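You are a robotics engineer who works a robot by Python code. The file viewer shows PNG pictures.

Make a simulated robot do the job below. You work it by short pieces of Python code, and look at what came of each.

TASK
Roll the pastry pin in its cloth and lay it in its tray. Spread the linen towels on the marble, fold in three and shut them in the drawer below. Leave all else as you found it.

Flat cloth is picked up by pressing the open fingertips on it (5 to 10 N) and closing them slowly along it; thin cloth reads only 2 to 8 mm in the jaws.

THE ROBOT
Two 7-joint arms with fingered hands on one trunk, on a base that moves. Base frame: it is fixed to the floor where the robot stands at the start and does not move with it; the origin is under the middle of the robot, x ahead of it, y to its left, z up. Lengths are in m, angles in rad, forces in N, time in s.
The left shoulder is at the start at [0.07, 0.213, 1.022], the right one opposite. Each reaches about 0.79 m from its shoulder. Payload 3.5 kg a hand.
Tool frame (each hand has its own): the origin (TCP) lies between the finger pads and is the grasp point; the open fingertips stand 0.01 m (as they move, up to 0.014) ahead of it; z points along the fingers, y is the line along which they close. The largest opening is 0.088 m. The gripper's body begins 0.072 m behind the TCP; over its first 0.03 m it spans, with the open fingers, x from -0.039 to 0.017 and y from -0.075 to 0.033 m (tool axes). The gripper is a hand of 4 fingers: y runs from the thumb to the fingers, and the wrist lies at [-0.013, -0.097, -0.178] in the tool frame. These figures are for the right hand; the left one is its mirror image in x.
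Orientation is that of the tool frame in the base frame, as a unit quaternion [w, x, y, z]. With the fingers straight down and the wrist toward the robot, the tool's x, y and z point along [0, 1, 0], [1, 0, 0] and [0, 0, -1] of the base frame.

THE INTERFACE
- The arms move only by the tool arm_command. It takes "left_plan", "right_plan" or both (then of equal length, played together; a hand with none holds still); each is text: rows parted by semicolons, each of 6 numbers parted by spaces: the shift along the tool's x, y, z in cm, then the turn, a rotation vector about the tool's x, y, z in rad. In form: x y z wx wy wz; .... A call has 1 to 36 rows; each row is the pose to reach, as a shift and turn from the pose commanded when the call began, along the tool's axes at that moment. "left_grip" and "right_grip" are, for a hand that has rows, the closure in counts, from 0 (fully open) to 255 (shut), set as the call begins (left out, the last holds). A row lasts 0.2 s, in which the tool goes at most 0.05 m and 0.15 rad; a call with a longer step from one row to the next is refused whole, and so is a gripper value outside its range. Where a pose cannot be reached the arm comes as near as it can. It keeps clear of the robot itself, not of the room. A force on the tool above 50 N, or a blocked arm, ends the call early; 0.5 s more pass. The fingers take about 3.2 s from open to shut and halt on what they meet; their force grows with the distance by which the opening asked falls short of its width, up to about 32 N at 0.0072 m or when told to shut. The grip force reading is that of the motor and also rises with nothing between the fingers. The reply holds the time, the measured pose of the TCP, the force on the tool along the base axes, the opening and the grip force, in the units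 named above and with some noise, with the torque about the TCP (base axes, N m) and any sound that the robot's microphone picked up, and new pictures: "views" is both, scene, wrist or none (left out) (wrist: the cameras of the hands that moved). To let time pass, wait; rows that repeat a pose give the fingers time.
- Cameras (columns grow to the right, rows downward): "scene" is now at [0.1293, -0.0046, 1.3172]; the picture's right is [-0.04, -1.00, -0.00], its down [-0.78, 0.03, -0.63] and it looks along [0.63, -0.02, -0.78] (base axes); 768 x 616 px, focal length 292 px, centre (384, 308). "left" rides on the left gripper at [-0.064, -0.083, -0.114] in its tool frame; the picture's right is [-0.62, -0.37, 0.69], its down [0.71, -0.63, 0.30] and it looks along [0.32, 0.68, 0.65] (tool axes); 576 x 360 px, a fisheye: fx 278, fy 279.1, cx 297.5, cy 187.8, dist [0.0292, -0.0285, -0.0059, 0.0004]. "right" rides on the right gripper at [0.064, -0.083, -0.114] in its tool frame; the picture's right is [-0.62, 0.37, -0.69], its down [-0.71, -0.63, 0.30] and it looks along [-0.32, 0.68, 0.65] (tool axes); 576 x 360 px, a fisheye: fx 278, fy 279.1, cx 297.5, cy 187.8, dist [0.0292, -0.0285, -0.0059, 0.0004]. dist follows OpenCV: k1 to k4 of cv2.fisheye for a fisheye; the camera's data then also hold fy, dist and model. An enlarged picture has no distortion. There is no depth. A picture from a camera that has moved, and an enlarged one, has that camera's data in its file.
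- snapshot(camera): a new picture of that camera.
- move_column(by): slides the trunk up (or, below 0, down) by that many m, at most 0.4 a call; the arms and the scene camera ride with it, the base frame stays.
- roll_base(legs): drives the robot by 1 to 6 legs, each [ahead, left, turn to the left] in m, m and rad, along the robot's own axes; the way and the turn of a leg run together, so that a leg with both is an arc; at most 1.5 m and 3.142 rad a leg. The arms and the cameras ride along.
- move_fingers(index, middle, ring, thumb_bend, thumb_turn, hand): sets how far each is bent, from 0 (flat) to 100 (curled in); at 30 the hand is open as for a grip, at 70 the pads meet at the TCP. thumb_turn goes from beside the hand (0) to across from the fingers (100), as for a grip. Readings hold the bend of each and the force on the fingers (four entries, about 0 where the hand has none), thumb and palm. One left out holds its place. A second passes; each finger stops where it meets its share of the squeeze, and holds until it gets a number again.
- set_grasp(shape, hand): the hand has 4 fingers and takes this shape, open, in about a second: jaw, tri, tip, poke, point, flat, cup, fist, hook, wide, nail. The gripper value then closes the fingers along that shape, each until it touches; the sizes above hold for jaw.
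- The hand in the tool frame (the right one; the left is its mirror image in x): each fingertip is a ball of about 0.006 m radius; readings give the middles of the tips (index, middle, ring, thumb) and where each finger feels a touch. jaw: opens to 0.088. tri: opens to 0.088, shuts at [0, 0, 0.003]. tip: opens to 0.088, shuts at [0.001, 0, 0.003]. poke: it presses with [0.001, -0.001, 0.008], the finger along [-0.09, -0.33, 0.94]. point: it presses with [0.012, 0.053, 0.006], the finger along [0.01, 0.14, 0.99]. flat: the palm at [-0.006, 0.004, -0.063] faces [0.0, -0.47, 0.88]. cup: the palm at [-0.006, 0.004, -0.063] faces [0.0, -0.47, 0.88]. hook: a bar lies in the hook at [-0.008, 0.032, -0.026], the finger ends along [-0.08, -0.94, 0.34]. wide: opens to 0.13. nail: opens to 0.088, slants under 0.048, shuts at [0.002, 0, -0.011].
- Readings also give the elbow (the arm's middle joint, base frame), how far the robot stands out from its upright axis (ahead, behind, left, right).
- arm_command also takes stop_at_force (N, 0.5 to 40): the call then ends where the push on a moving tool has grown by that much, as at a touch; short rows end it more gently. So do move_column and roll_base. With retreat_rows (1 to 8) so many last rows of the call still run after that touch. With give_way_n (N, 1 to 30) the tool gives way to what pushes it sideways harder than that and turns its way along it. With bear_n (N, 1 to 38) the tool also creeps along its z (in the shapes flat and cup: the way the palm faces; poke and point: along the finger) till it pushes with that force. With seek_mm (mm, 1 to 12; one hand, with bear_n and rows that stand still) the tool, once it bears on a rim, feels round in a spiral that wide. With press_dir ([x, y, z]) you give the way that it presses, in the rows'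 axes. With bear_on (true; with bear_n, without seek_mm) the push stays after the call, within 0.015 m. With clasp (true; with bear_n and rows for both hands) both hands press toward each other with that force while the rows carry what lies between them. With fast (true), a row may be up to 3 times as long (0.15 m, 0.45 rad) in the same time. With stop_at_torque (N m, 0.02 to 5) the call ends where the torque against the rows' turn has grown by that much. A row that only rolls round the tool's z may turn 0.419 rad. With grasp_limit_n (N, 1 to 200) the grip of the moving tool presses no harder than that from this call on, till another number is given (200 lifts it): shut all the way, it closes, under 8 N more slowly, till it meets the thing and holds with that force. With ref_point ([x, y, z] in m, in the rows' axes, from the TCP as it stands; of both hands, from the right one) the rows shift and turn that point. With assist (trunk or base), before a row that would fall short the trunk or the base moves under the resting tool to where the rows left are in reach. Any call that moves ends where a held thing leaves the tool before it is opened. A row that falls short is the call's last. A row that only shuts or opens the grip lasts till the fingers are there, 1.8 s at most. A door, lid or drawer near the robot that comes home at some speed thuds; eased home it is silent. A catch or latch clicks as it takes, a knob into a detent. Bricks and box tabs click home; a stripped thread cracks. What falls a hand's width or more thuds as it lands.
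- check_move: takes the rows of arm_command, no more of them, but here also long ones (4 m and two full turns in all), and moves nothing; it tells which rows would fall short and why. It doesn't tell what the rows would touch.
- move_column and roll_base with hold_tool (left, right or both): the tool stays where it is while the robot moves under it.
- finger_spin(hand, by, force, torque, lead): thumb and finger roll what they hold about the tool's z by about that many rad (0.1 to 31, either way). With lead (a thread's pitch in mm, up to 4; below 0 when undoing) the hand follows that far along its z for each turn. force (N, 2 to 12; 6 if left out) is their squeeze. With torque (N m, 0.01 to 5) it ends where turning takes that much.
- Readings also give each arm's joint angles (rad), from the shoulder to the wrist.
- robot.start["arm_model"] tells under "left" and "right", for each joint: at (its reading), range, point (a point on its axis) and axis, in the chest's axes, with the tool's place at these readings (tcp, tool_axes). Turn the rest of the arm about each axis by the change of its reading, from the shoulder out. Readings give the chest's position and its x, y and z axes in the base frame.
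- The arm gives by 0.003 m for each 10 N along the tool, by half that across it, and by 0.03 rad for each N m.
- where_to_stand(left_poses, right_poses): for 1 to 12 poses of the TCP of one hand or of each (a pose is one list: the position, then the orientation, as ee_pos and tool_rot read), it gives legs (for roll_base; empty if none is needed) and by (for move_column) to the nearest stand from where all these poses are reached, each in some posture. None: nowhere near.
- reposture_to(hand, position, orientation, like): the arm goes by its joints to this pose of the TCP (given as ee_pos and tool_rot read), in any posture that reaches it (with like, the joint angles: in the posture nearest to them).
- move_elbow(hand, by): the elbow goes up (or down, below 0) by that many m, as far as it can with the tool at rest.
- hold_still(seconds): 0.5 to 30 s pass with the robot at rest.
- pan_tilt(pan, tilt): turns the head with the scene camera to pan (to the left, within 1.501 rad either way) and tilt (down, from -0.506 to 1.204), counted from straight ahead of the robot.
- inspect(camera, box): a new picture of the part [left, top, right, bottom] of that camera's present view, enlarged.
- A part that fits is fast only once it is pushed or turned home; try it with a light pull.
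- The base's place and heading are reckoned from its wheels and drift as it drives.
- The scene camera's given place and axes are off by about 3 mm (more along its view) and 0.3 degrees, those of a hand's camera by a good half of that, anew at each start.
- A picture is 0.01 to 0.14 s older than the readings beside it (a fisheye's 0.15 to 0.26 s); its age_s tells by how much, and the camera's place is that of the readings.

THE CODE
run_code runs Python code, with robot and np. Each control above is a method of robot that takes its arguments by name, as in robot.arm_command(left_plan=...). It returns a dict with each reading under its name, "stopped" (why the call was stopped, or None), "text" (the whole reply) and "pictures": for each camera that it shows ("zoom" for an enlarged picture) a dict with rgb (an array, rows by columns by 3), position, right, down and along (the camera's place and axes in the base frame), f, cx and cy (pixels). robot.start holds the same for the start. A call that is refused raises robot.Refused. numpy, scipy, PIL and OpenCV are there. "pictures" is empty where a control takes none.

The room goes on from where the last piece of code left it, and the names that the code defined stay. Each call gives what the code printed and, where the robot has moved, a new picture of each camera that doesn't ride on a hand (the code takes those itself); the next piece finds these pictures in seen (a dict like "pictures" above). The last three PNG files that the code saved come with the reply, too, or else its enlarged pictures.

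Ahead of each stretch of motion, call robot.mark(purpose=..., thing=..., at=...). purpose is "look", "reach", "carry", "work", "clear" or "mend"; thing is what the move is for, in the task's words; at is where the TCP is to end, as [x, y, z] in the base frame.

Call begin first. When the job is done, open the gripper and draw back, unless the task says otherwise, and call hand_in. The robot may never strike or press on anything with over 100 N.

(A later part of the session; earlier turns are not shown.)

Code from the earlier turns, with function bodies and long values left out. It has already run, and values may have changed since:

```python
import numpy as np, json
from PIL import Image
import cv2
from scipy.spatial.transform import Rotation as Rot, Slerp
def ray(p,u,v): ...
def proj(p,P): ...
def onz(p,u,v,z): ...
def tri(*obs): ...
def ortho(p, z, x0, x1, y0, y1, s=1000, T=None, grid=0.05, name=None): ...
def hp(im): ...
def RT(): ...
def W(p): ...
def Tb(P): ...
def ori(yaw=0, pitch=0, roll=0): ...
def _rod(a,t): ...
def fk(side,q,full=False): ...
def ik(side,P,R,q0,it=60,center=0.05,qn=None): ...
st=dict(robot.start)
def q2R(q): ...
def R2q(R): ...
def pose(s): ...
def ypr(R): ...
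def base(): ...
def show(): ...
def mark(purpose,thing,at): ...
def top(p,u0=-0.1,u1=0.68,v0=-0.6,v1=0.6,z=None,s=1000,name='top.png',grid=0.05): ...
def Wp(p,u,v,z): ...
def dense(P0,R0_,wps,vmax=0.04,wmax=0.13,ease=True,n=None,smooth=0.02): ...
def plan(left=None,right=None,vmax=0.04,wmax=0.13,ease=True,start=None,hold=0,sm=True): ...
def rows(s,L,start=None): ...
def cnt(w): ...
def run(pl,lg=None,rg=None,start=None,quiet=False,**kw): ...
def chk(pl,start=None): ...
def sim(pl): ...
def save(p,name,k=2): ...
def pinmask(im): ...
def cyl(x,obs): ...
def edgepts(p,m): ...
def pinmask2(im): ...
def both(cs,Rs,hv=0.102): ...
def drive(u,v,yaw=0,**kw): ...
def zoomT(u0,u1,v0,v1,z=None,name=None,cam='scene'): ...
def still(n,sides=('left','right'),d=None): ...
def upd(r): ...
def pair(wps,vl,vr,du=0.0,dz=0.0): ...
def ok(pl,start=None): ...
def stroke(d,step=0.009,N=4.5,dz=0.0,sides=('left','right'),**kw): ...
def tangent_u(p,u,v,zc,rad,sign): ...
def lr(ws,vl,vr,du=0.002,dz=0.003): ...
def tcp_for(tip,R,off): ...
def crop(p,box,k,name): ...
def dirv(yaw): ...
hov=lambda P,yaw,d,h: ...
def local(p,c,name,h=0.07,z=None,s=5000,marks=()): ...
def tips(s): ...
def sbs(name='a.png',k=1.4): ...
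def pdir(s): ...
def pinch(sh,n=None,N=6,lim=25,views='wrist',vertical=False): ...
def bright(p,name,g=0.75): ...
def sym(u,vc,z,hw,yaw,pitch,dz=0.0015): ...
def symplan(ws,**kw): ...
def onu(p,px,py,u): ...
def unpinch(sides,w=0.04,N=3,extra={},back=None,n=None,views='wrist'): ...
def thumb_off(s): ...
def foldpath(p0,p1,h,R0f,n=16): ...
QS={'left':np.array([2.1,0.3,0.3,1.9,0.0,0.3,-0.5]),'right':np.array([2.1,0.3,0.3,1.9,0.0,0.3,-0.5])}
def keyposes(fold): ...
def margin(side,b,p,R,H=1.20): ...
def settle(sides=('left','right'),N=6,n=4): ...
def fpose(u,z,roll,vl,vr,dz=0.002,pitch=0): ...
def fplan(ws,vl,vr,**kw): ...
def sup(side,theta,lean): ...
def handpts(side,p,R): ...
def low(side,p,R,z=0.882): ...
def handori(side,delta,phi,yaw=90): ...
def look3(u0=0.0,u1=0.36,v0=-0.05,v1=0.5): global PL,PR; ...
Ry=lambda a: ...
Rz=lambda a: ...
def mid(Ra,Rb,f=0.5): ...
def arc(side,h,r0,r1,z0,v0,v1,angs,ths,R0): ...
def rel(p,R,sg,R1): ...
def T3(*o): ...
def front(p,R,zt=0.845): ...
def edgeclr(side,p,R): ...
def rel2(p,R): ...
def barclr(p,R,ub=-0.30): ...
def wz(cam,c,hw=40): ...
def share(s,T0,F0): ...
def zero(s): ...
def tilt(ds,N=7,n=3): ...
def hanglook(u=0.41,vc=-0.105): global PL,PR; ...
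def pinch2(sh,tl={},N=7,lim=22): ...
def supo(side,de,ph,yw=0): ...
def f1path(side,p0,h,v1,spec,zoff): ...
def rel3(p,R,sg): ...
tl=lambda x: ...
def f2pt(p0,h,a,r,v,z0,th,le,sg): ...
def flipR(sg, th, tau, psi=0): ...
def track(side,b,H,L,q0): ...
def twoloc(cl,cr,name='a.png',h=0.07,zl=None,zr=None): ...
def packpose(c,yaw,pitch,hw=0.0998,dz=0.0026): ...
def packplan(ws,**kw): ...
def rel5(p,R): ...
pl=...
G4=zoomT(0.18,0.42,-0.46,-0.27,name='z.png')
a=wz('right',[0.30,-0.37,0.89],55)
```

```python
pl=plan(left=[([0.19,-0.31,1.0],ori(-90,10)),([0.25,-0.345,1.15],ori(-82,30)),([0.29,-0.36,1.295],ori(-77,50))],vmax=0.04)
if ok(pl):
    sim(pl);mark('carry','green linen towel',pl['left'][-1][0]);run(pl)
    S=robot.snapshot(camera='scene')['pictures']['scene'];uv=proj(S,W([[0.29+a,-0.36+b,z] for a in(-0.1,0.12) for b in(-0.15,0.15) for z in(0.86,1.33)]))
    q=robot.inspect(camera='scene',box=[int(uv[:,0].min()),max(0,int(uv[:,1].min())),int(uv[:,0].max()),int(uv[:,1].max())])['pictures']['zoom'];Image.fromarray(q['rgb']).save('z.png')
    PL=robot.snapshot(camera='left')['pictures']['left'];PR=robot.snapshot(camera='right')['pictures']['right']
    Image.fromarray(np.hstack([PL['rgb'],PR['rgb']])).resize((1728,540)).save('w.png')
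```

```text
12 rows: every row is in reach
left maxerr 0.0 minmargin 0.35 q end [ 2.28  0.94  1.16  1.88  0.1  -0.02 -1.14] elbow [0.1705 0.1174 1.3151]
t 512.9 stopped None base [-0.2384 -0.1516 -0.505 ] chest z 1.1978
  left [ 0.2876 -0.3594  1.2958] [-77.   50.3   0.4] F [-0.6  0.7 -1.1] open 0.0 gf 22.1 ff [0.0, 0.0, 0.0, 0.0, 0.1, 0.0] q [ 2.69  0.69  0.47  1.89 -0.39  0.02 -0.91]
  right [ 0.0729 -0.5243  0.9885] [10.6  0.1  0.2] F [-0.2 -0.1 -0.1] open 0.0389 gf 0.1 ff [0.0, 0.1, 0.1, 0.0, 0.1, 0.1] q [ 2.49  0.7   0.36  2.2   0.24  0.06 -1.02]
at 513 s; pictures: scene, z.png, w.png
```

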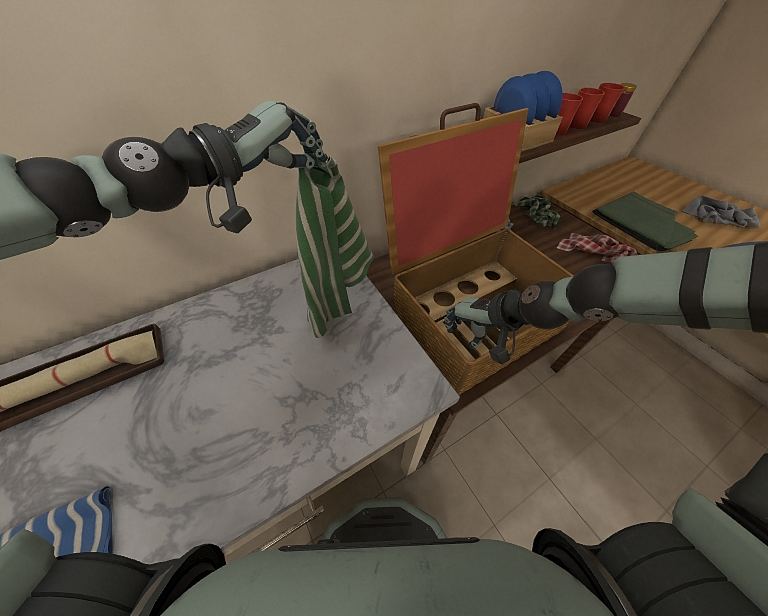

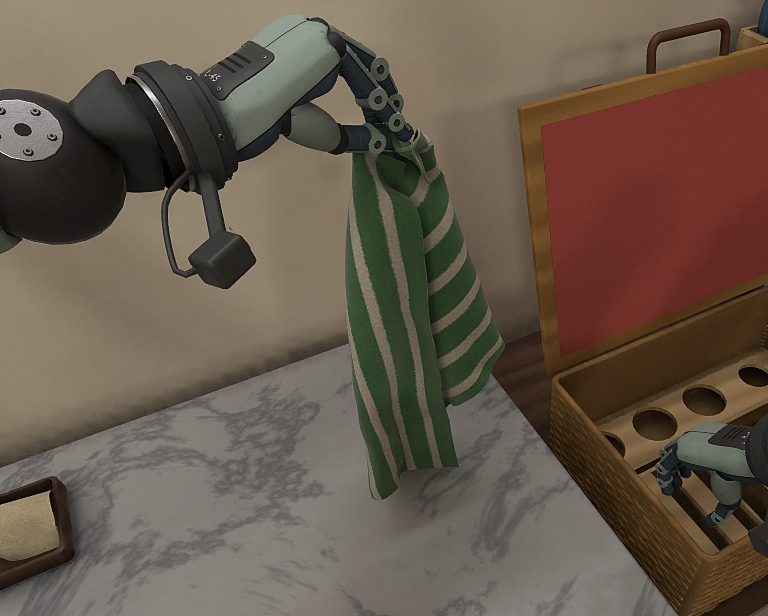

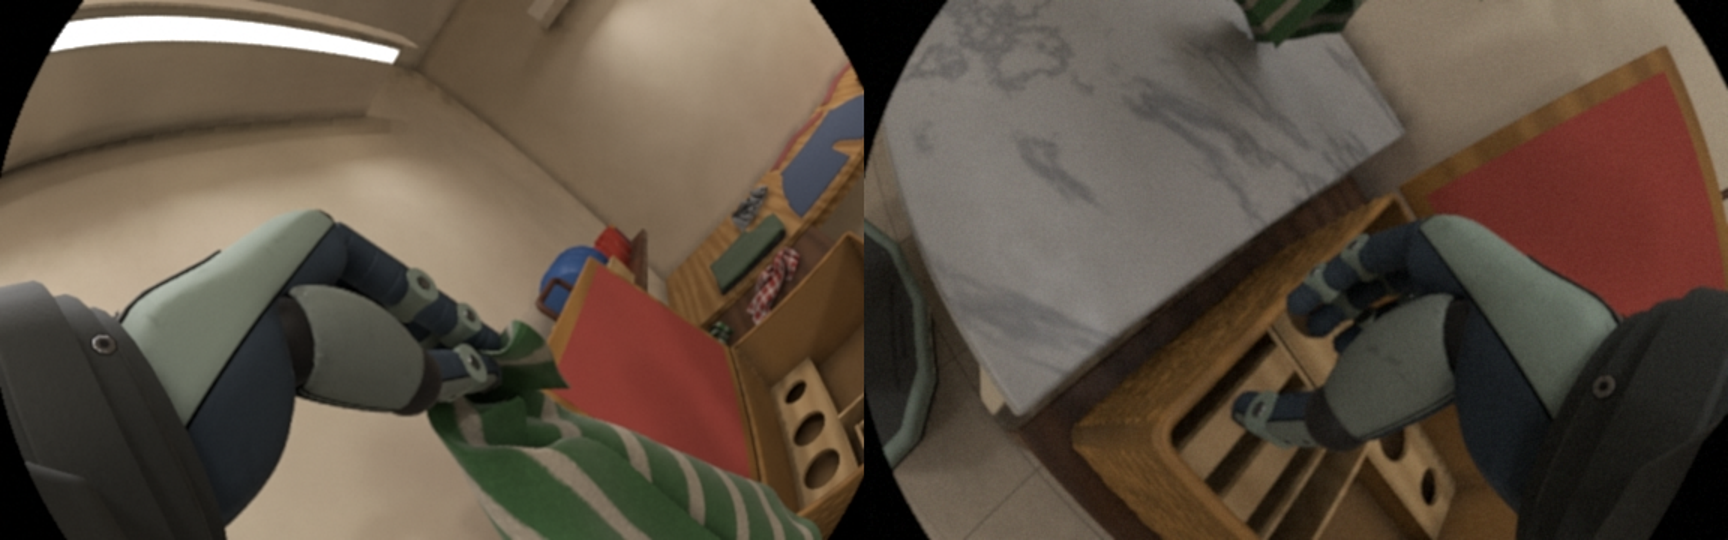

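```python
mark('carry','green linen towel',[0.335,-0.04,1.295])
r=drive(-0.238,-0.115,0.0);show()
def hang2(c,du=0.12,dv=0.16,z0=0.86,z1=1.33,name='z.png'):
    global PL,PR
    S=robot.snapshot(camera='scene')['pictures']['scene'];uv=proj(S,W([[c[0]+a,c[1]+b,z] for a in(-du,du) for b in(-dv,dv) for z in(z0,z1)]))
    q=robot.inspect(camera='scene',box=[int(uv[:,0].min()),max(0,int(uv[:,1].min())),int(uv[:,0].max()),int(uv[:,1].max())])['pictures']['zoom'];Image.fromarray(q['rgb']).save(name)
    PL=robot.snapshot(camera='left')['pictures']['left'];PR=robot.snapshot(camera='right')['pictures']['right']
    Image.fromarray(np.hstack([PL['rgb'],PR['rgb']])).resize((1728,540)).save('w.png');return q
H1=hang2([0.34,-0.07],du=0.03)
```

```text
t 515.2 stopped None base [-0.2381 -0.1124  0.018 ] chest z 1.1977
  left [ 0.3193 -0.0272  1.2963] [-47.   50.4   0.4] F [-1.2  0.3 -1.3] open 0.0 gf 21.9 ff [0.1, 0.0, 0.1, 0.1, 0.0, 0.1] q [ 2.69  0.69  0.47  1.89 -0.39  0.02 -0.91]
  right [ 0.2165 -0.2784  0.9892] [40.6 -0.   0. ] F [-0.2 -0.1 -0.1] open 0.0389 gf 0.1 ff [0.0, 0.0, 0.0, 0.0, 0.0, 0.0] q [ 2.49  0.7   0.36  2.2   0.24  0.06 -1.02]
at 516 s; pictures: scene, z.png, w.png
```

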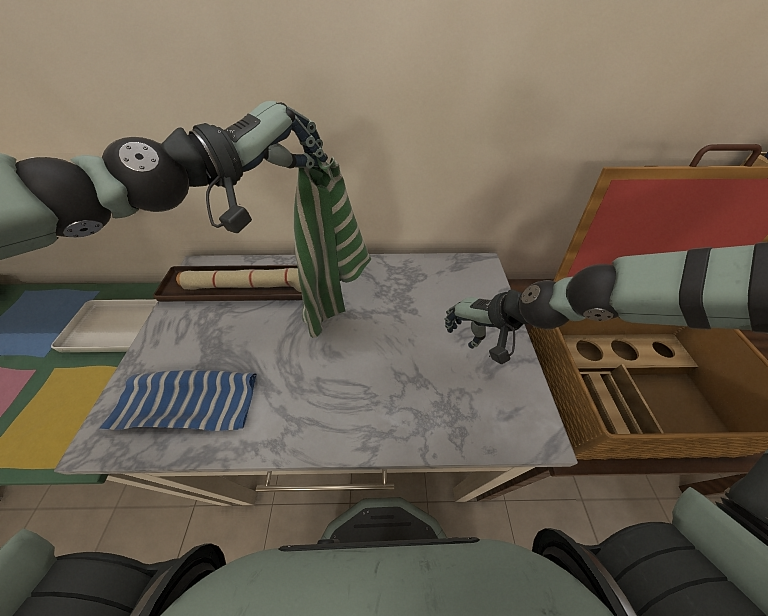

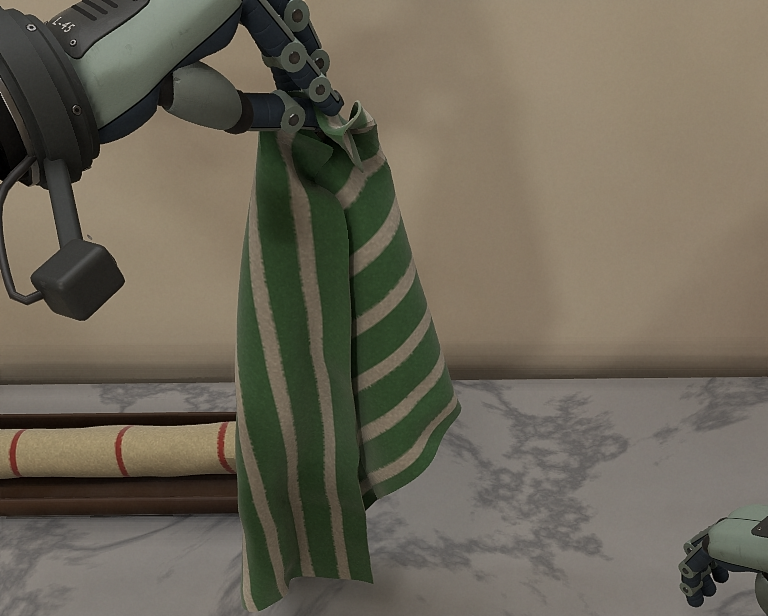

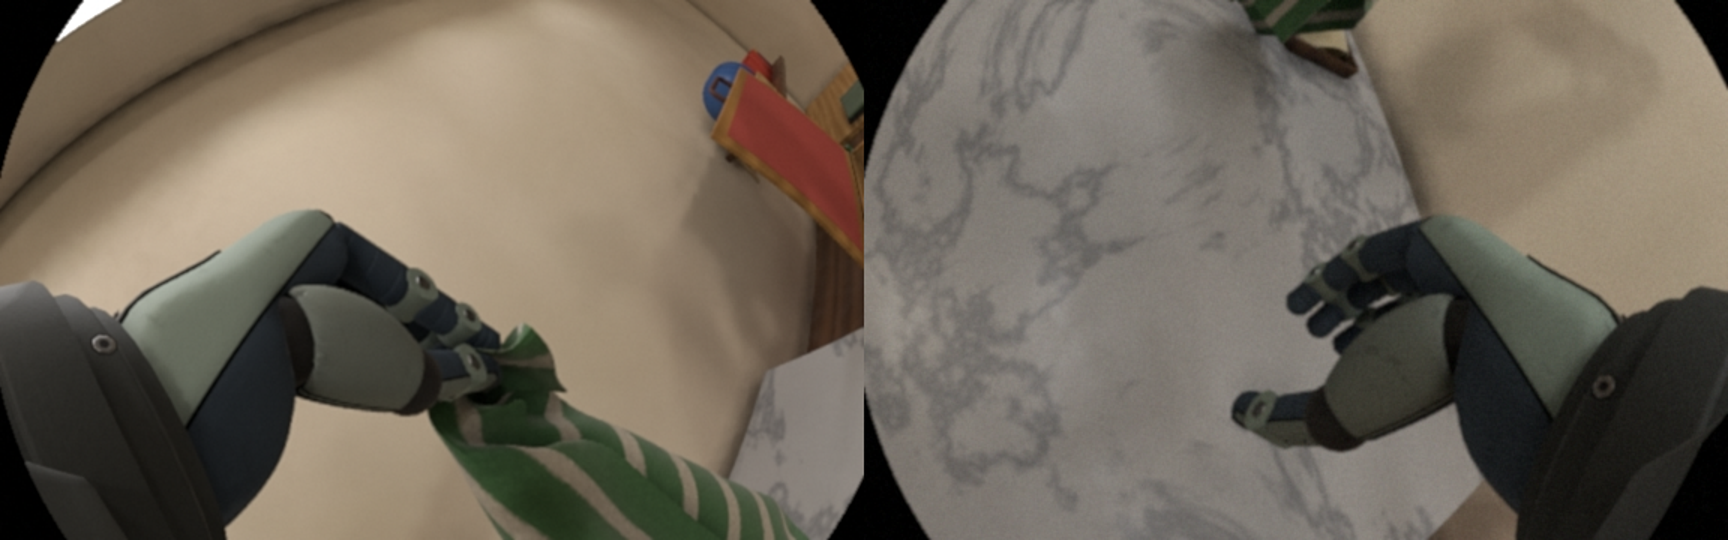

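```python
print(Wp(H1,458,405,1.07),Wp(H1,458,405,1.09),Wp(H1,458,405,1.05))
def side(az,dn=0,sp=0):
    # right hand pointing horizontally along azimuth az (deg), dipped by dn, thumb on the robot's side
    return Rz(az-90)@Rot.from_euler('x',90-dn,degrees=True).as_matrix()@ori(0,0)@Rot.from_euler('z',sp,degrees=True).as_matrix()
print(side(90,15).round(2))
pl=plan(right=[([0.29,-0.24,1.04],mid(pose('right')[1],side(90,20),0.5)),([0.365,-0.20,1.11],side(90,20))],vmax=0.04)
ok(pl);sim(pl)
for az in (70,90,110,130):
    p=np.array([0.385,-0.085,1.09]);q,e,m,el=ik('right',p-[-0.233,-0.112,1.198],side(az,15),QS['right'],it=60);print(az,round(e,4),round(m,2),q.round(2),(el+[-0.233,-0.112,1.198]).round(2),handpts('right',p,side(az,15))['wrist'][0].round(2))
```

```text
[ 0.3553 -0.093   1.07  ] [ 0.3333 -0.0941  1.09  ] [ 0.3772 -0.0918  1.05  ]
[[ 0.    1.    0.  ]
 [ 0.26  0.    0.97]
 [ 0.97  0.   -0.26]]
13 rows: every row is in reach
right maxerr 0.0 minmargin 0.36 q end [ 1.85  0.9   1.05  1.66 -0.06 -0.17 -0.11] elbow [ 0.0365 -0.535   1.2415]
70 0.0 0.76 [ 1.93  0.44  0.81  1.75 -0.22  0.61  0.27] [ 0.1  -0.43  1.28] [ 0.24 -0.21  1.14]
90 0.0 0.88 [ 1.85  0.48  0.81  1.52 -0.38  0.06  0.14] [ 0.1  -0.44  1.26] [ 0.29 -0.26  1.14]
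110 0.0 0.81 [ 1.69  0.41  0.93  1.1  -0.46 -0.54  0.13] [ 0.11 -0.42  1.22] [ 0.35 -0.28  1.14]
130 0.0038 0.13 [ 1.46  0.01  1.36  0.16  0.   -1.43 -0.28] [ 0.13 -0.3   1.16] [ 0.42 -0.28  1.14]
at 520 s; pictures: scene
```

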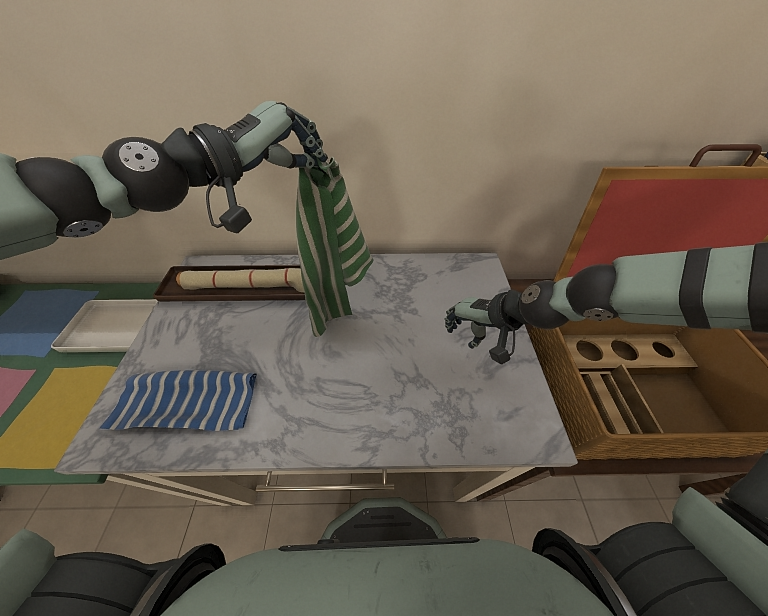

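```python
pl=plan(right=[([0.28,-0.25,1.04],mid(pose('right')[1],side(95,20),0.5)),([0.36,-0.21,1.10],side(95,20))],vmax=0.04)
mark('reach','green linen towel',[0.37,-0.08,1.085]);run(pl,rg=0.06)
H1=hang2([0.35,-0.10],du=0.03,dv=0.12,z0=0.98,z1=1.22)
```

```text
t 522.8 stopped None base [-0.2381 -0.1124  0.018 ] chest z 1.1979
  left [ 0.3202 -0.03    1.296 ] [-47.   50.3   0.4] F [-0.9  0.4 -1.2] open 0.0 gf 22.0 ff [0.1, 0.1, 0.0, 0.0, 0.0, 0.0] q [ 2.69  0.69  0.47  1.89 -0.39  0.02 -0.91]
  right [ 0.3608 -0.2119  1.0992] [ 4.3 -0.6 69.9] F [-0.2 -0.1  0. ] open 0.0605 gf 0.0 ff [0.0, 0.0, 0.0, 0.1, 0.0, 0.0] q [ 1.95  0.84  0.82  1.61 -0.25 -0.29 -0.05]
at 523 s; pictures: scene, z.png, w.png
```

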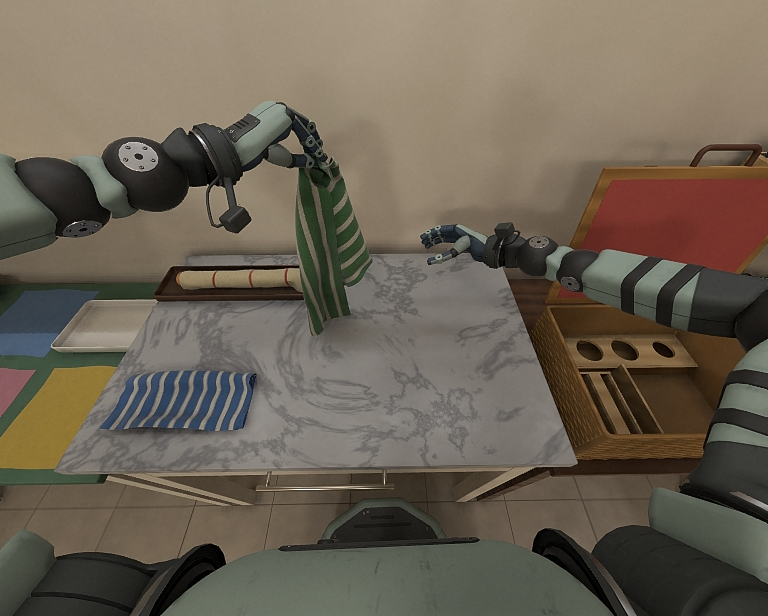

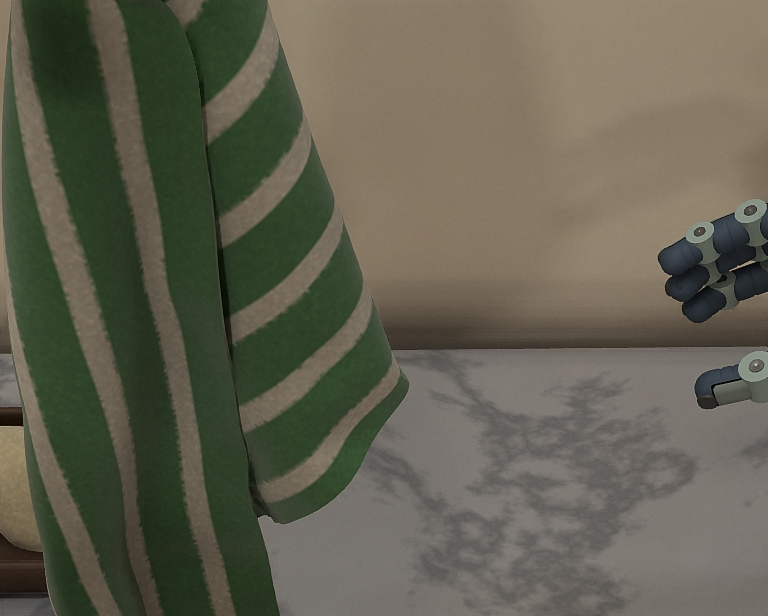

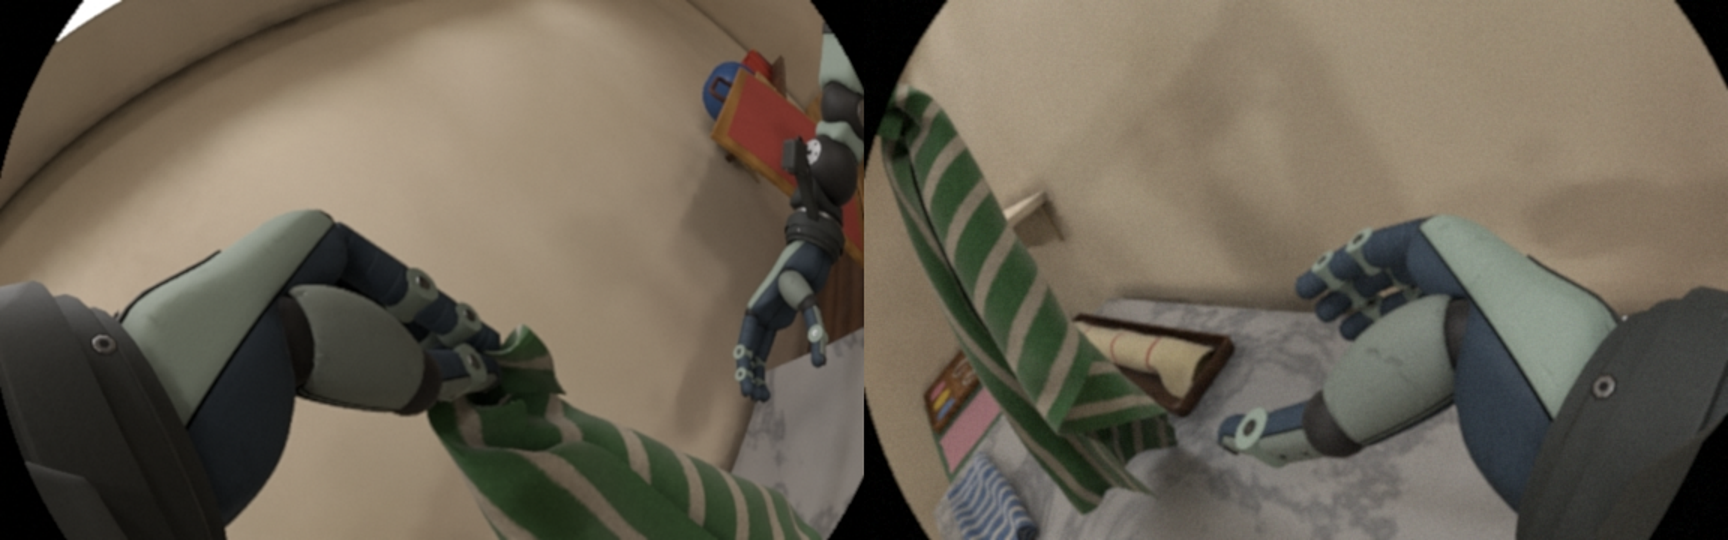

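```python
Q=robot.inspect(camera='right',box=[70,160,220,310])['pictures']['zoom'];Image.fromarray(Q['rgb']).save('a.png')
H1=zoomT(0.33,0.38,-0.12,-0.02,z=1.05,name='z.png')
```

```text
at 523 s; pictures: a.png, z.png
```

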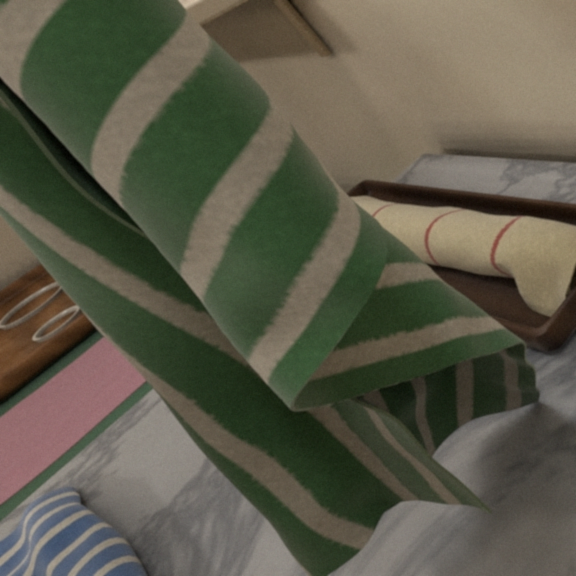

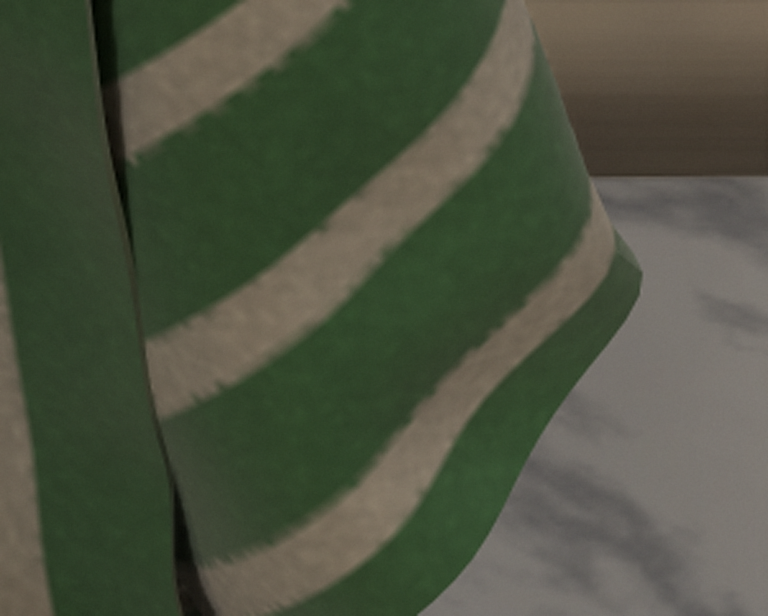

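```python
H2=zoomT(0.30,0.40,-0.12,0.0,z=1.04,name='z.png')
def curve3(Pa,A,Pb,B,n=200):
    B=np.array(B,float);t=np.r_[0,np.cumsum(np.linalg.norm(np.diff(B,axis=0),axis=1))];tt=np.linspace(0,t[-1],n);Bd=np.c_[np.interp(tt,t,B[:,0]),np.interp(tt,t,B[:,1])]
    out=[]
    for a in A:
        r=[T3((Pa,*a),(Pb,*b)) for b in Bd];e=np.array([x[1][0] for x in r]);
        # unrounded distance
        o1,d1=ray(Pa,*a);ds=[]
        for b in Bd:
            o2,d2=ray(Pb,*b);nn=np.cross(d1,d2);ds.append((o2-o1)@nn/np.linalg.norm(nn))
        ds=np.array(ds);k=np.where(np.sign(ds[1:])!=np.sign(ds[:-1]))[0]
        if len(k)==0: k=[np.argmin(abs(ds))]
        out.append([(r[i][0],round(float(abs(ds[i])),4),Bd[i].round()) for i in k])
    return out
edgeS=[(420,614),(475,555),(510,495),(545,432),(590,370),(625,322),(640,297),(641,270),(617,232)]
for a,o in zip([(0)]*9,curve3(Q,[(297,408),(310,377),(335,345),(360,312),(378,283),(386,255),(385,235)],H1,edgeS,80)): print(o)
strS=[(215,590),(300,565),(370,520),(420,455),(460,400),(520,338),(580,270),(603,235),(595,195)]
print()
for o in curve3(Q,[(260,365),(280,335),(305,295),(330,255),(345,222),(345,198)],H1,strS,80): print(o)
```

```text
[(array([ 0.2949, -0.0756,  1.0755]), 0.0, array([432., 601.]))]
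[(array([ 0.3022, -0.085 ,  1.0847]), 0.0, array([502., 509.]))]
[(array([ 0.3116, -0.0905,  1.0891]), 0.0002, array([544., 433.]))]
[(array([ 0.3208, -0.0985,  1.0952]), 0.0002, array([606., 348.]))]
[(array([ 0.3285, -0.1032,  1.1002]), 0.0, array([641., 277.]))]
[(array([ 0.3356, -0.1   ,  1.1028]), 0.0016, array([617., 232.]))]
[(array([ 0.3375, -0.0996,  1.1051]), 0.0076, array([617., 232.]))]

[(array([ 0.298 , -0.0714,  1.0921]), 0.0001, array([391., 493.]))]
[(array([ 0.306 , -0.0788,  1.0979]), 0.0005, array([448., 416.]))]
[(array([ 0.3158, -0.0922,  1.1078]), 0.0001, array([552., 302.]))]
[(array([ 0.3261, -0.0982,  1.1142]), 0.0004, array([598., 209.]))]
[(array([ 0.3328, -0.0972,  1.1154]), 0.0075, array([595., 195.]))]
[(array([ 0.3351, -0.097 ,  1.1181]), 0.0145, array([595., 195.]))]
at 523 s; pictures: z.png
```

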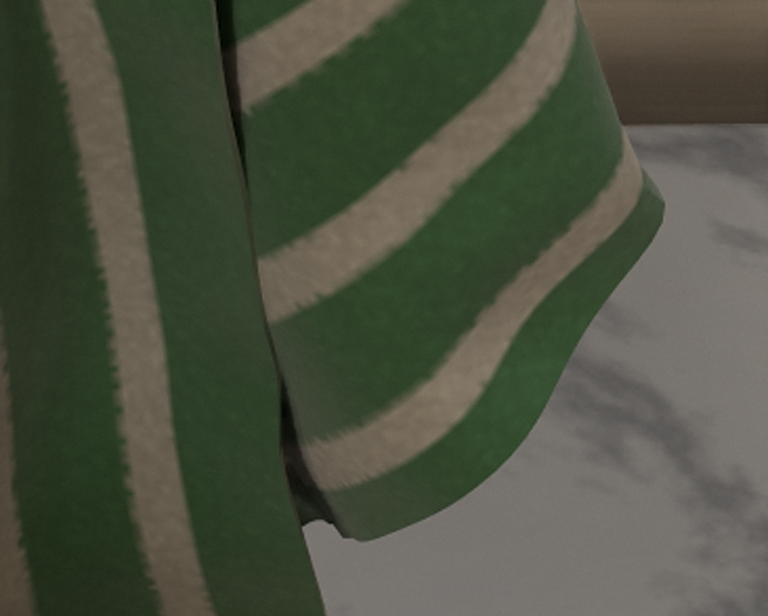

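```python
import linecache
show()
ks=sorted([k for k in linecache.cache if k.startswith('code')],key=lambda s:int(s[4:]) if s[4:].isdigit() else 0)
print(len(ks),ks[-1])
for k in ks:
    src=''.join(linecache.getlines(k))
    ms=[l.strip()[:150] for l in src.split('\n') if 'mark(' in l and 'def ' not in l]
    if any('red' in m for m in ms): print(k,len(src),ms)
```

```text
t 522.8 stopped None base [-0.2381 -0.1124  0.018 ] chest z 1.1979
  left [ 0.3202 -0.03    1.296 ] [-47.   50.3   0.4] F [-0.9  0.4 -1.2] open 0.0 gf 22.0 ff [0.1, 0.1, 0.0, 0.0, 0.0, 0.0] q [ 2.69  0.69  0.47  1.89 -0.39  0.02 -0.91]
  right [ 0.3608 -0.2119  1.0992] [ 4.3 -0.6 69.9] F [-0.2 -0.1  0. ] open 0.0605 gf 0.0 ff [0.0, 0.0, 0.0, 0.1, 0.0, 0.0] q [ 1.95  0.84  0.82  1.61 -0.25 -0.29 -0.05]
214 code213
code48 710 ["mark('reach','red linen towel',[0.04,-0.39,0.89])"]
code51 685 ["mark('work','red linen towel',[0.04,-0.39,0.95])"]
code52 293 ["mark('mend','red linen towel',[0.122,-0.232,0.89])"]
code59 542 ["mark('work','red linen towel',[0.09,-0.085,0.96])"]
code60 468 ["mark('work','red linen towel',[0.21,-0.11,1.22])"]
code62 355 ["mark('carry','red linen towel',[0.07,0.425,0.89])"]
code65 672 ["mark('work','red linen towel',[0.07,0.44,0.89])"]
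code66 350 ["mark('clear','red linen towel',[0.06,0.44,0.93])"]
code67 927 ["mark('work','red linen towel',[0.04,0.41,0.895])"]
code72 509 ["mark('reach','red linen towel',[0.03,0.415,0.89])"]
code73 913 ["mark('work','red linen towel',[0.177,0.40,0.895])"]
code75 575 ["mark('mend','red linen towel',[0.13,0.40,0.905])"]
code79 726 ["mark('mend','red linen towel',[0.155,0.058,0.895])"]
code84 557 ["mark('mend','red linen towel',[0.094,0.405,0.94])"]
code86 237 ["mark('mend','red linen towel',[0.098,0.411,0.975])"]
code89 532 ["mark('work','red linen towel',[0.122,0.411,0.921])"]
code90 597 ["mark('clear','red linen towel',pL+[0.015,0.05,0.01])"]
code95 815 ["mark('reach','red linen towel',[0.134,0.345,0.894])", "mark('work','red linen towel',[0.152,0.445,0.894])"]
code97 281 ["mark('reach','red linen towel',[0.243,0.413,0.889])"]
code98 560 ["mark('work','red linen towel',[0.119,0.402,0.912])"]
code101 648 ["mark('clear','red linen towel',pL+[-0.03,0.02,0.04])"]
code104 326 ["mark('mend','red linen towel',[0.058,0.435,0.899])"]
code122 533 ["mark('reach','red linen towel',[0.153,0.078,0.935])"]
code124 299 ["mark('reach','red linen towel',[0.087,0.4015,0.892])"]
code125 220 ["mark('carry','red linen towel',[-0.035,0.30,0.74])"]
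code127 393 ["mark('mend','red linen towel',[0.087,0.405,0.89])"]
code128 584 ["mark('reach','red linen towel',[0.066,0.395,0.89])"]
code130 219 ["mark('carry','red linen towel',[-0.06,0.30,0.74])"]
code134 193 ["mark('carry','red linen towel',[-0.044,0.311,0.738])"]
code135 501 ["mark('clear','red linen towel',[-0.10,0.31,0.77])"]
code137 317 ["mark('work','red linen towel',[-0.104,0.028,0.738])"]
at 523 s; pictures: none, as the robot has not moved
```

```python
O=np.array([-0.233,-0.112,1.198])
for p in ([0.27,-0.03,1.32],[0.22,-0.03,1.32],[0.18,-0.03,1.32]):
  for pit in (50,35,20):
    q=np.array(st['left_joint angles']);best=None
    for yw in range(-50,-181,-10):
        q1,e,m,el=ik('left',np.array(p)-O,ori(yw,pit),q,it=25)
        if e>0.002 or m<0.08: 
            if best: break
            q=q1;continue
        q=q1;best=(yw,round(m,2),q.round(2),(el+O).round(2))
    print(p,pit,best)
for p in ([0.27,-0.08,1.15],[0.22,-0.08,1.15],[0.18,-0.08,1.15]):
    q=np.array(st['right_joint angles']);best=None
    for az in range(95,181,5):
        q1,e,m,el=ik('right',np.array(p)-O,side(az,15),q,it=25)
        if e>0.002 or m<0.08: break
        q=q1;best=(az,round(m,2),q.round(2),(el+O).round(2),handpts('right',np.array(p),side(az,15))['wrist'][0].round(2))
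    print(p,best)
```

```text
[0.27, -0.03, 1.32] 50 (-120, np.float64(0.22), array([ 1.78,  0.41,  1.73,  0.72, -0.2 , -1.79, -1.07]), array([0.11, 0.19, 1.26]))
[0.27, -0.03, 1.32] 35 (-120, np.float64(0.13), array([ 1.99,  0.34,  1.42,  0.63,  0.01, -1.88, -1.33]), array([0.1 , 0.17, 1.31]))
[0.27, -0.03, 1.32] 20 (-110, np.float64(0.31), array([ 2.25,  0.37,  1.1 ,  0.83,  0.18, -1.69, -1.49]), array([0.06, 0.19, 1.37]))
[0.22, -0.03, 1.32] 50 (-130, np.float64(0.22), array([ 1.73,  0.48,  1.82,  0.97, -0.19, -1.79, -1.03]), array([0.1 , 0.21, 1.25]))
[0.22, -0.03, 1.32] 35 (-130, np.float64(0.14), array([ 2.02,  0.45,  1.47,  0.91,  0.08, -1.86, -1.4 ]), array([0.09, 0.2 , 1.32]))
[0.22, -0.03, 1.32] 20 (-130, np.float64(0.1), array([ 2.23,  0.36,  1.17,  0.89,  0.12, -1.9 , -1.57]), array([0.07, 0.18, 1.36]))
[0.18, -0.03, 1.32] 50 (-140, np.float64(0.17), array([ 1.68,  0.49,  1.92,  1.1 , -0.17, -1.83, -0.99]), array([0.11, 0.22, 1.24]))
[0.18, -0.03, 1.32] 35 (-140, np.float64(0.1), array([ 2.  ,  0.48,  1.55,  1.06,  0.08, -1.91, -1.4 ]), array([0.08, 0.21, 1.31]))
[0.18, -0.03, 1.32] 20 (-130, np.float64(0.23), array([ 2.33,  0.48,  1.18,  1.17,  0.31, -1.78, -1.7 ]), array([0.04, 0.22, 1.38]))
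[0.27, -0.08, 1.15] (165, np.float64(0.18), array([ 1.58,  0.01,  1.34,  0.38, -0.04, -1.83, -0.25]), array([ 0.13, -0.3 ,  1.2 ]), array([ 0.41, -0.22,  1.2 ]))
[0.22, -0.08, 1.15] (180, np.float64(0.11), array([ 1.61,  0.04,  1.32,  0.6 , -0.07, -1.9 , -0.27]), array([ 0.13, -0.31,  1.2 ]), array([ 0.39, -0.18,  1.2 ]))
[0.18, -0.08, 1.15] (180, np.float64(0.33), array([ 1.64,  0.22,  1.29,  1.01, -0.28, -1.68, -0.09]), array([ 0.13, -0.36,  1.21]), array([ 0.35, -0.18,  1.2 ]))
at 523 s; pictures: none, as the robot has not moved
```

```python
show()
pl=plan(left=[([0.255,-0.03,1.318],ori(-86,48)),([0.19,-0.03,1.325],ori(-124,46))],right=[([0.33,-0.20,1.125],side(112,17)),([0.29,-0.175,1.15],side(130,15))],vmax=0.018,wmax=0.10)
if ok(pl):
    sim(pl);mark('work','green linen towel',pl['left'][-1][0]);run(pl)
    H1=hang2([0.19,-0.06],du=0.05,dv=0.13,z0=0.95,z1=1.33)
```

```text
t 522.8 stopped None base [-0.2381 -0.1124  0.018 ] chest z 1.1979
  left [ 0.3202 -0.03    1.296 ] [-47.   50.3   0.4] F [-0.9  0.4 -1.2] open 0.0 gf 22.0 ff [0.1, 0.1, 0.0, 0.0, 0.0, 0.0] q [ 2.69  0.69  0.47  1.89 -0.39  0.02 -0.91]
  right [ 0.3608 -0.2119  1.0992] [ 4.3 -0.6 69.9] F [-0.2 -0.1  0. ] open 0.0605 gf 0.0 ff [0.0, 0.0, 0.0, 0.1, 0.0, 0.0] q [ 1.95  0.84  0.82  1.61 -0.25 -0.29 -0.05]
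15 rows: every row is in reach
left maxerr 0.0 minmargin 0.36 q end [ 1.81  0.61  1.68  1.19 -0.43 -1.62 -0.84] elbow [0.0751 0.2497 1.262 ]
right maxerr 0.0 minmargin 0.93 q end [ 1.83  0.71  1.01  1.33 -0.39 -1.    0.04] elbow [ 0.0726 -0.4971  1.2439]
t 526.2 stopped None base [-0.2381 -0.1124  0.018 ] chest z 1.1978
  left [ 0.1903 -0.029   1.3251] [-124.1   46.1   -0.2] F [-1.   0.3 -0.9] open 0.0 gf 22.1 ff [0.0, 0.0, 0.1, 0.0, 0.0, 0.0] q [ 1.75  0.55  1.72  1.11 -0.86 -1.67 -0.43]
  right [ 0.2895 -0.1752  1.1503] [40.3  0.3 75.1] F [-0.5 -0.   0.2] open 0.0605 gf 0.1 ff [0.0, 0.1, 0.1, 0.0, 0.1, 0.0] q [ 1.85  0.72  0.97  1.35 -0.43 -0.98  0.05]
at 527 s; pictures: scene, z.png, w.png
```

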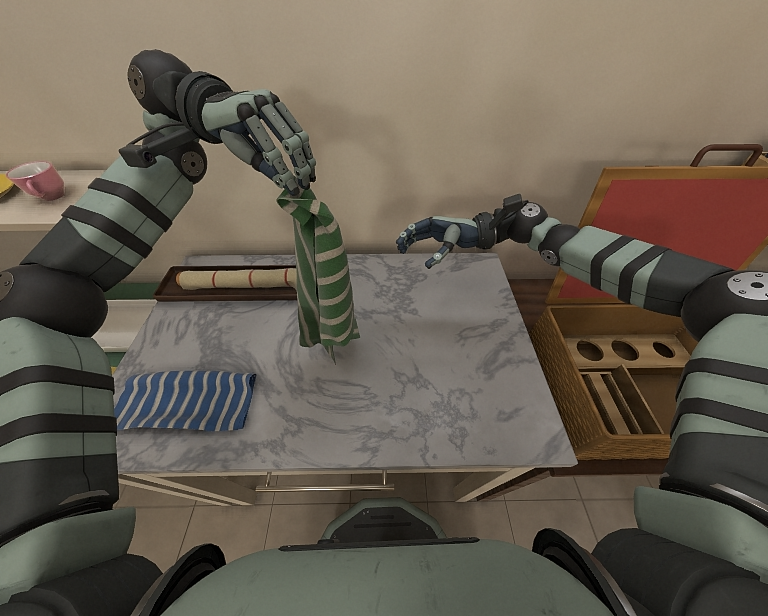

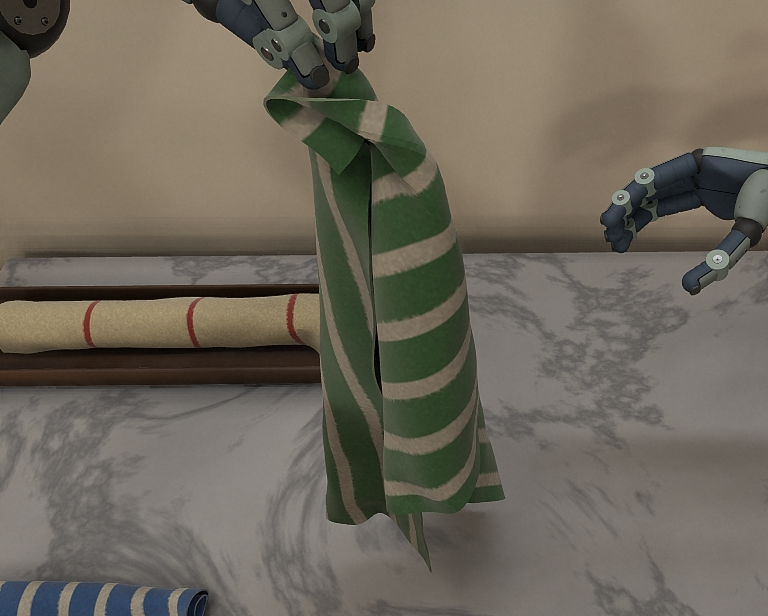

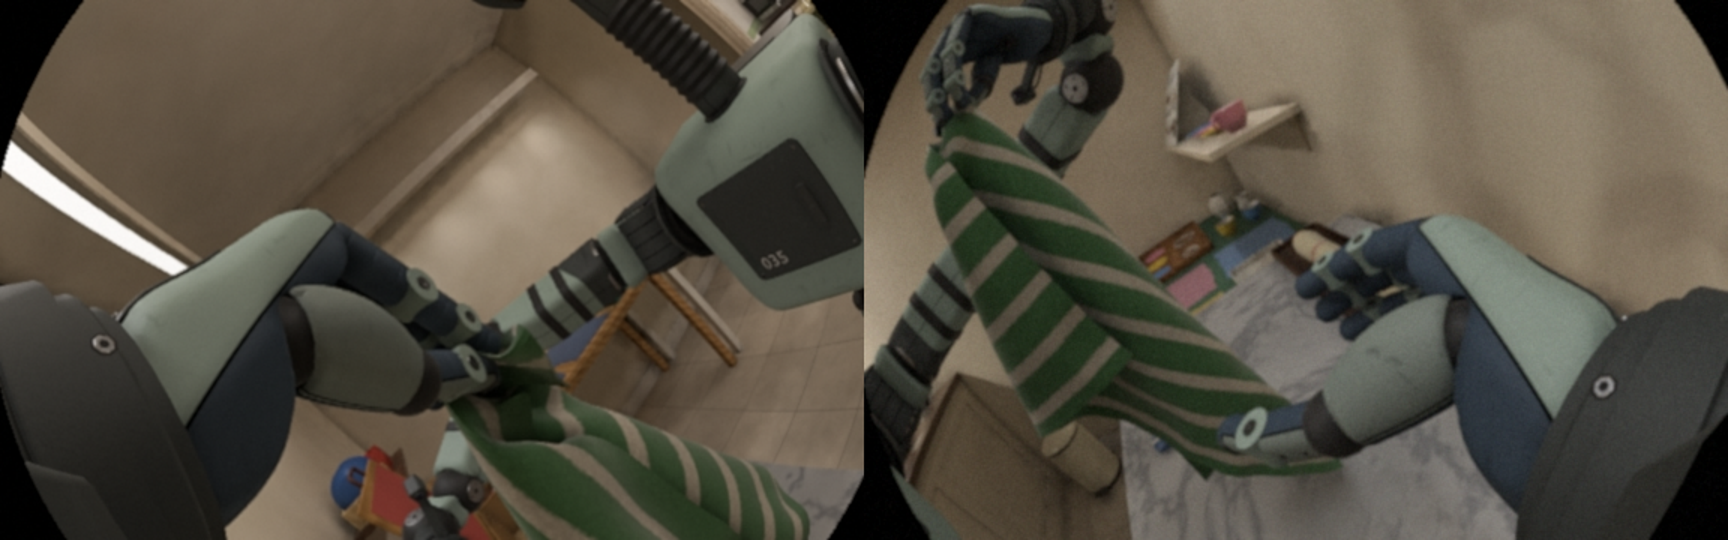

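```python
Q=robot.inspect(camera='right',box=[90,150,240,300])['pictures']['zoom'];Image.fromarray(Q['rgb']).save('a.png')
S=robot.snapshot(camera='scene')['pictures']['scene']
H2=robot.inspect(camera='scene',box=[300,270,385,360])['pictures']['zoom'];Image.fromarray(H2['rgb']).save('z.png')
# B's ray from the right camera, drawn in the scene zoom
im=H2['rgb'].copy();o,d=ray(PR,177.3,235.3)
for t in np.arange(0.20,0.36,0.02):
    X=o+t*d;uv=proj(H2,[X])[0];print(round(t,2),Tb(X).round(3),uv.round(),np.linalg.norm(Tb(X)-pose('left')[0]).round(3));cv2.circle(im,(int(uv[0]),int(uv[1])),3,(255,0,0),-1)
Image.fromarray(im).save('z.png')
```

```text
0.2 [ 0.232 -0.124  1.165] [669.   6.] 0.191
0.22 [ 0.226 -0.106  1.158] [595.  46.] 0.188
0.24 [ 0.221 -0.089  1.15 ] [521.  87.] 0.188
0.26 [ 0.215 -0.071  1.142] [448. 127.] 0.189
0.28 [ 0.21  -0.053  1.135] [376. 166.] 0.193
0.3 [ 0.204 -0.036  1.127] [304. 205.] 0.199
0.32 [ 0.199 -0.018  1.12 ] [233. 244.] 0.206
0.34 [ 0.193 -0.     1.112] [163. 283.] 0.215
at 529 s; pictures: a.png, z.png
```

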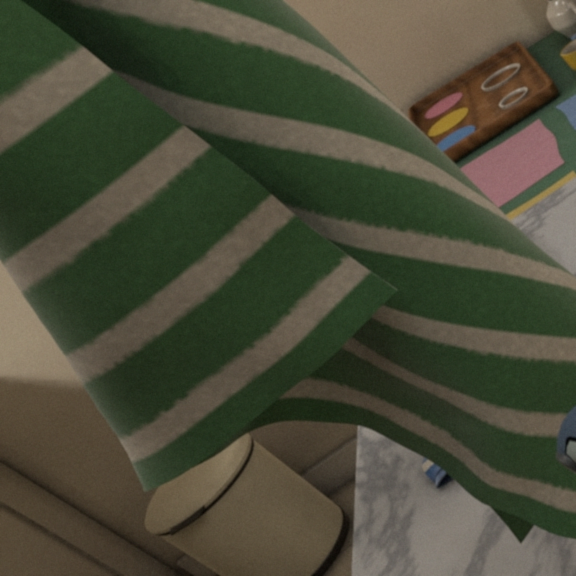

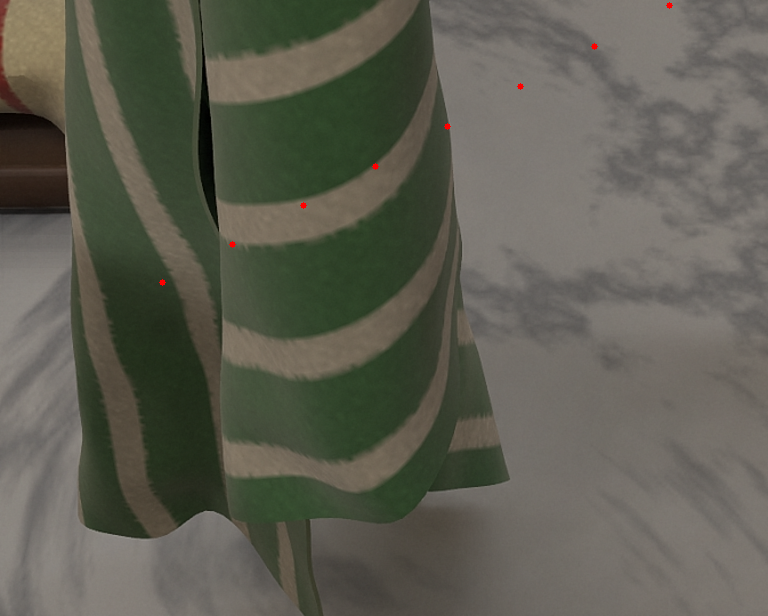

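```python
Q1=Q;PR1=PR
pl=plan(right=[([0.258,-0.12,1.16],side(147,10))],vmax=0.02,wmax=0.1)
if ok(pl):
    mark('reach','green linen towel',[0.19,-0.078,1.16]);run(pl,rg=0.034)
    PR=robot.snapshot(camera='right')['pictures']['right'];Image.fromarray(PR['rgb']).resize((1152,720)).save('w.png')
    Q2=wz('right',[0.215,-0.065,1.145],85);Image.fromarray(Q2['rgb']).save('a.png')
    H2=robot.inspect(camera='scene',box=[290,220,430,360])['pictures']['zoom'];Image.fromarray(H2['rgb']).save('z.png')
```

```text
5 rows: every row is in reach
t 530.9 stopped None base [-0.2381 -0.1124  0.018 ] chest z 1.1978
  left [ 0.1904 -0.0286  1.3252] [-124.    46.1   -0.1] F [-1.   0.3 -0.7] open 0.0 gf 21.8 ff [0.0, 0.1, 0.0, 0.1, 0.0, 0.0] q [ 1.76  0.55  1.72  1.11 -0.86 -1.67 -0.43]
  right [ 0.2588 -0.1194  1.1593] [59.1  1.8 80.1] F [-0.4 -0.3  0. ] open 0.0338 gf 0.0 ff [0.0, 0.0, 0.0, 0.1, 0.0, 0.0] q [ 1.68  0.52  1.19  1.16 -0.47 -1.24  0.15]
at 531 s; pictures: scene, w.png, a.png, z.png
```

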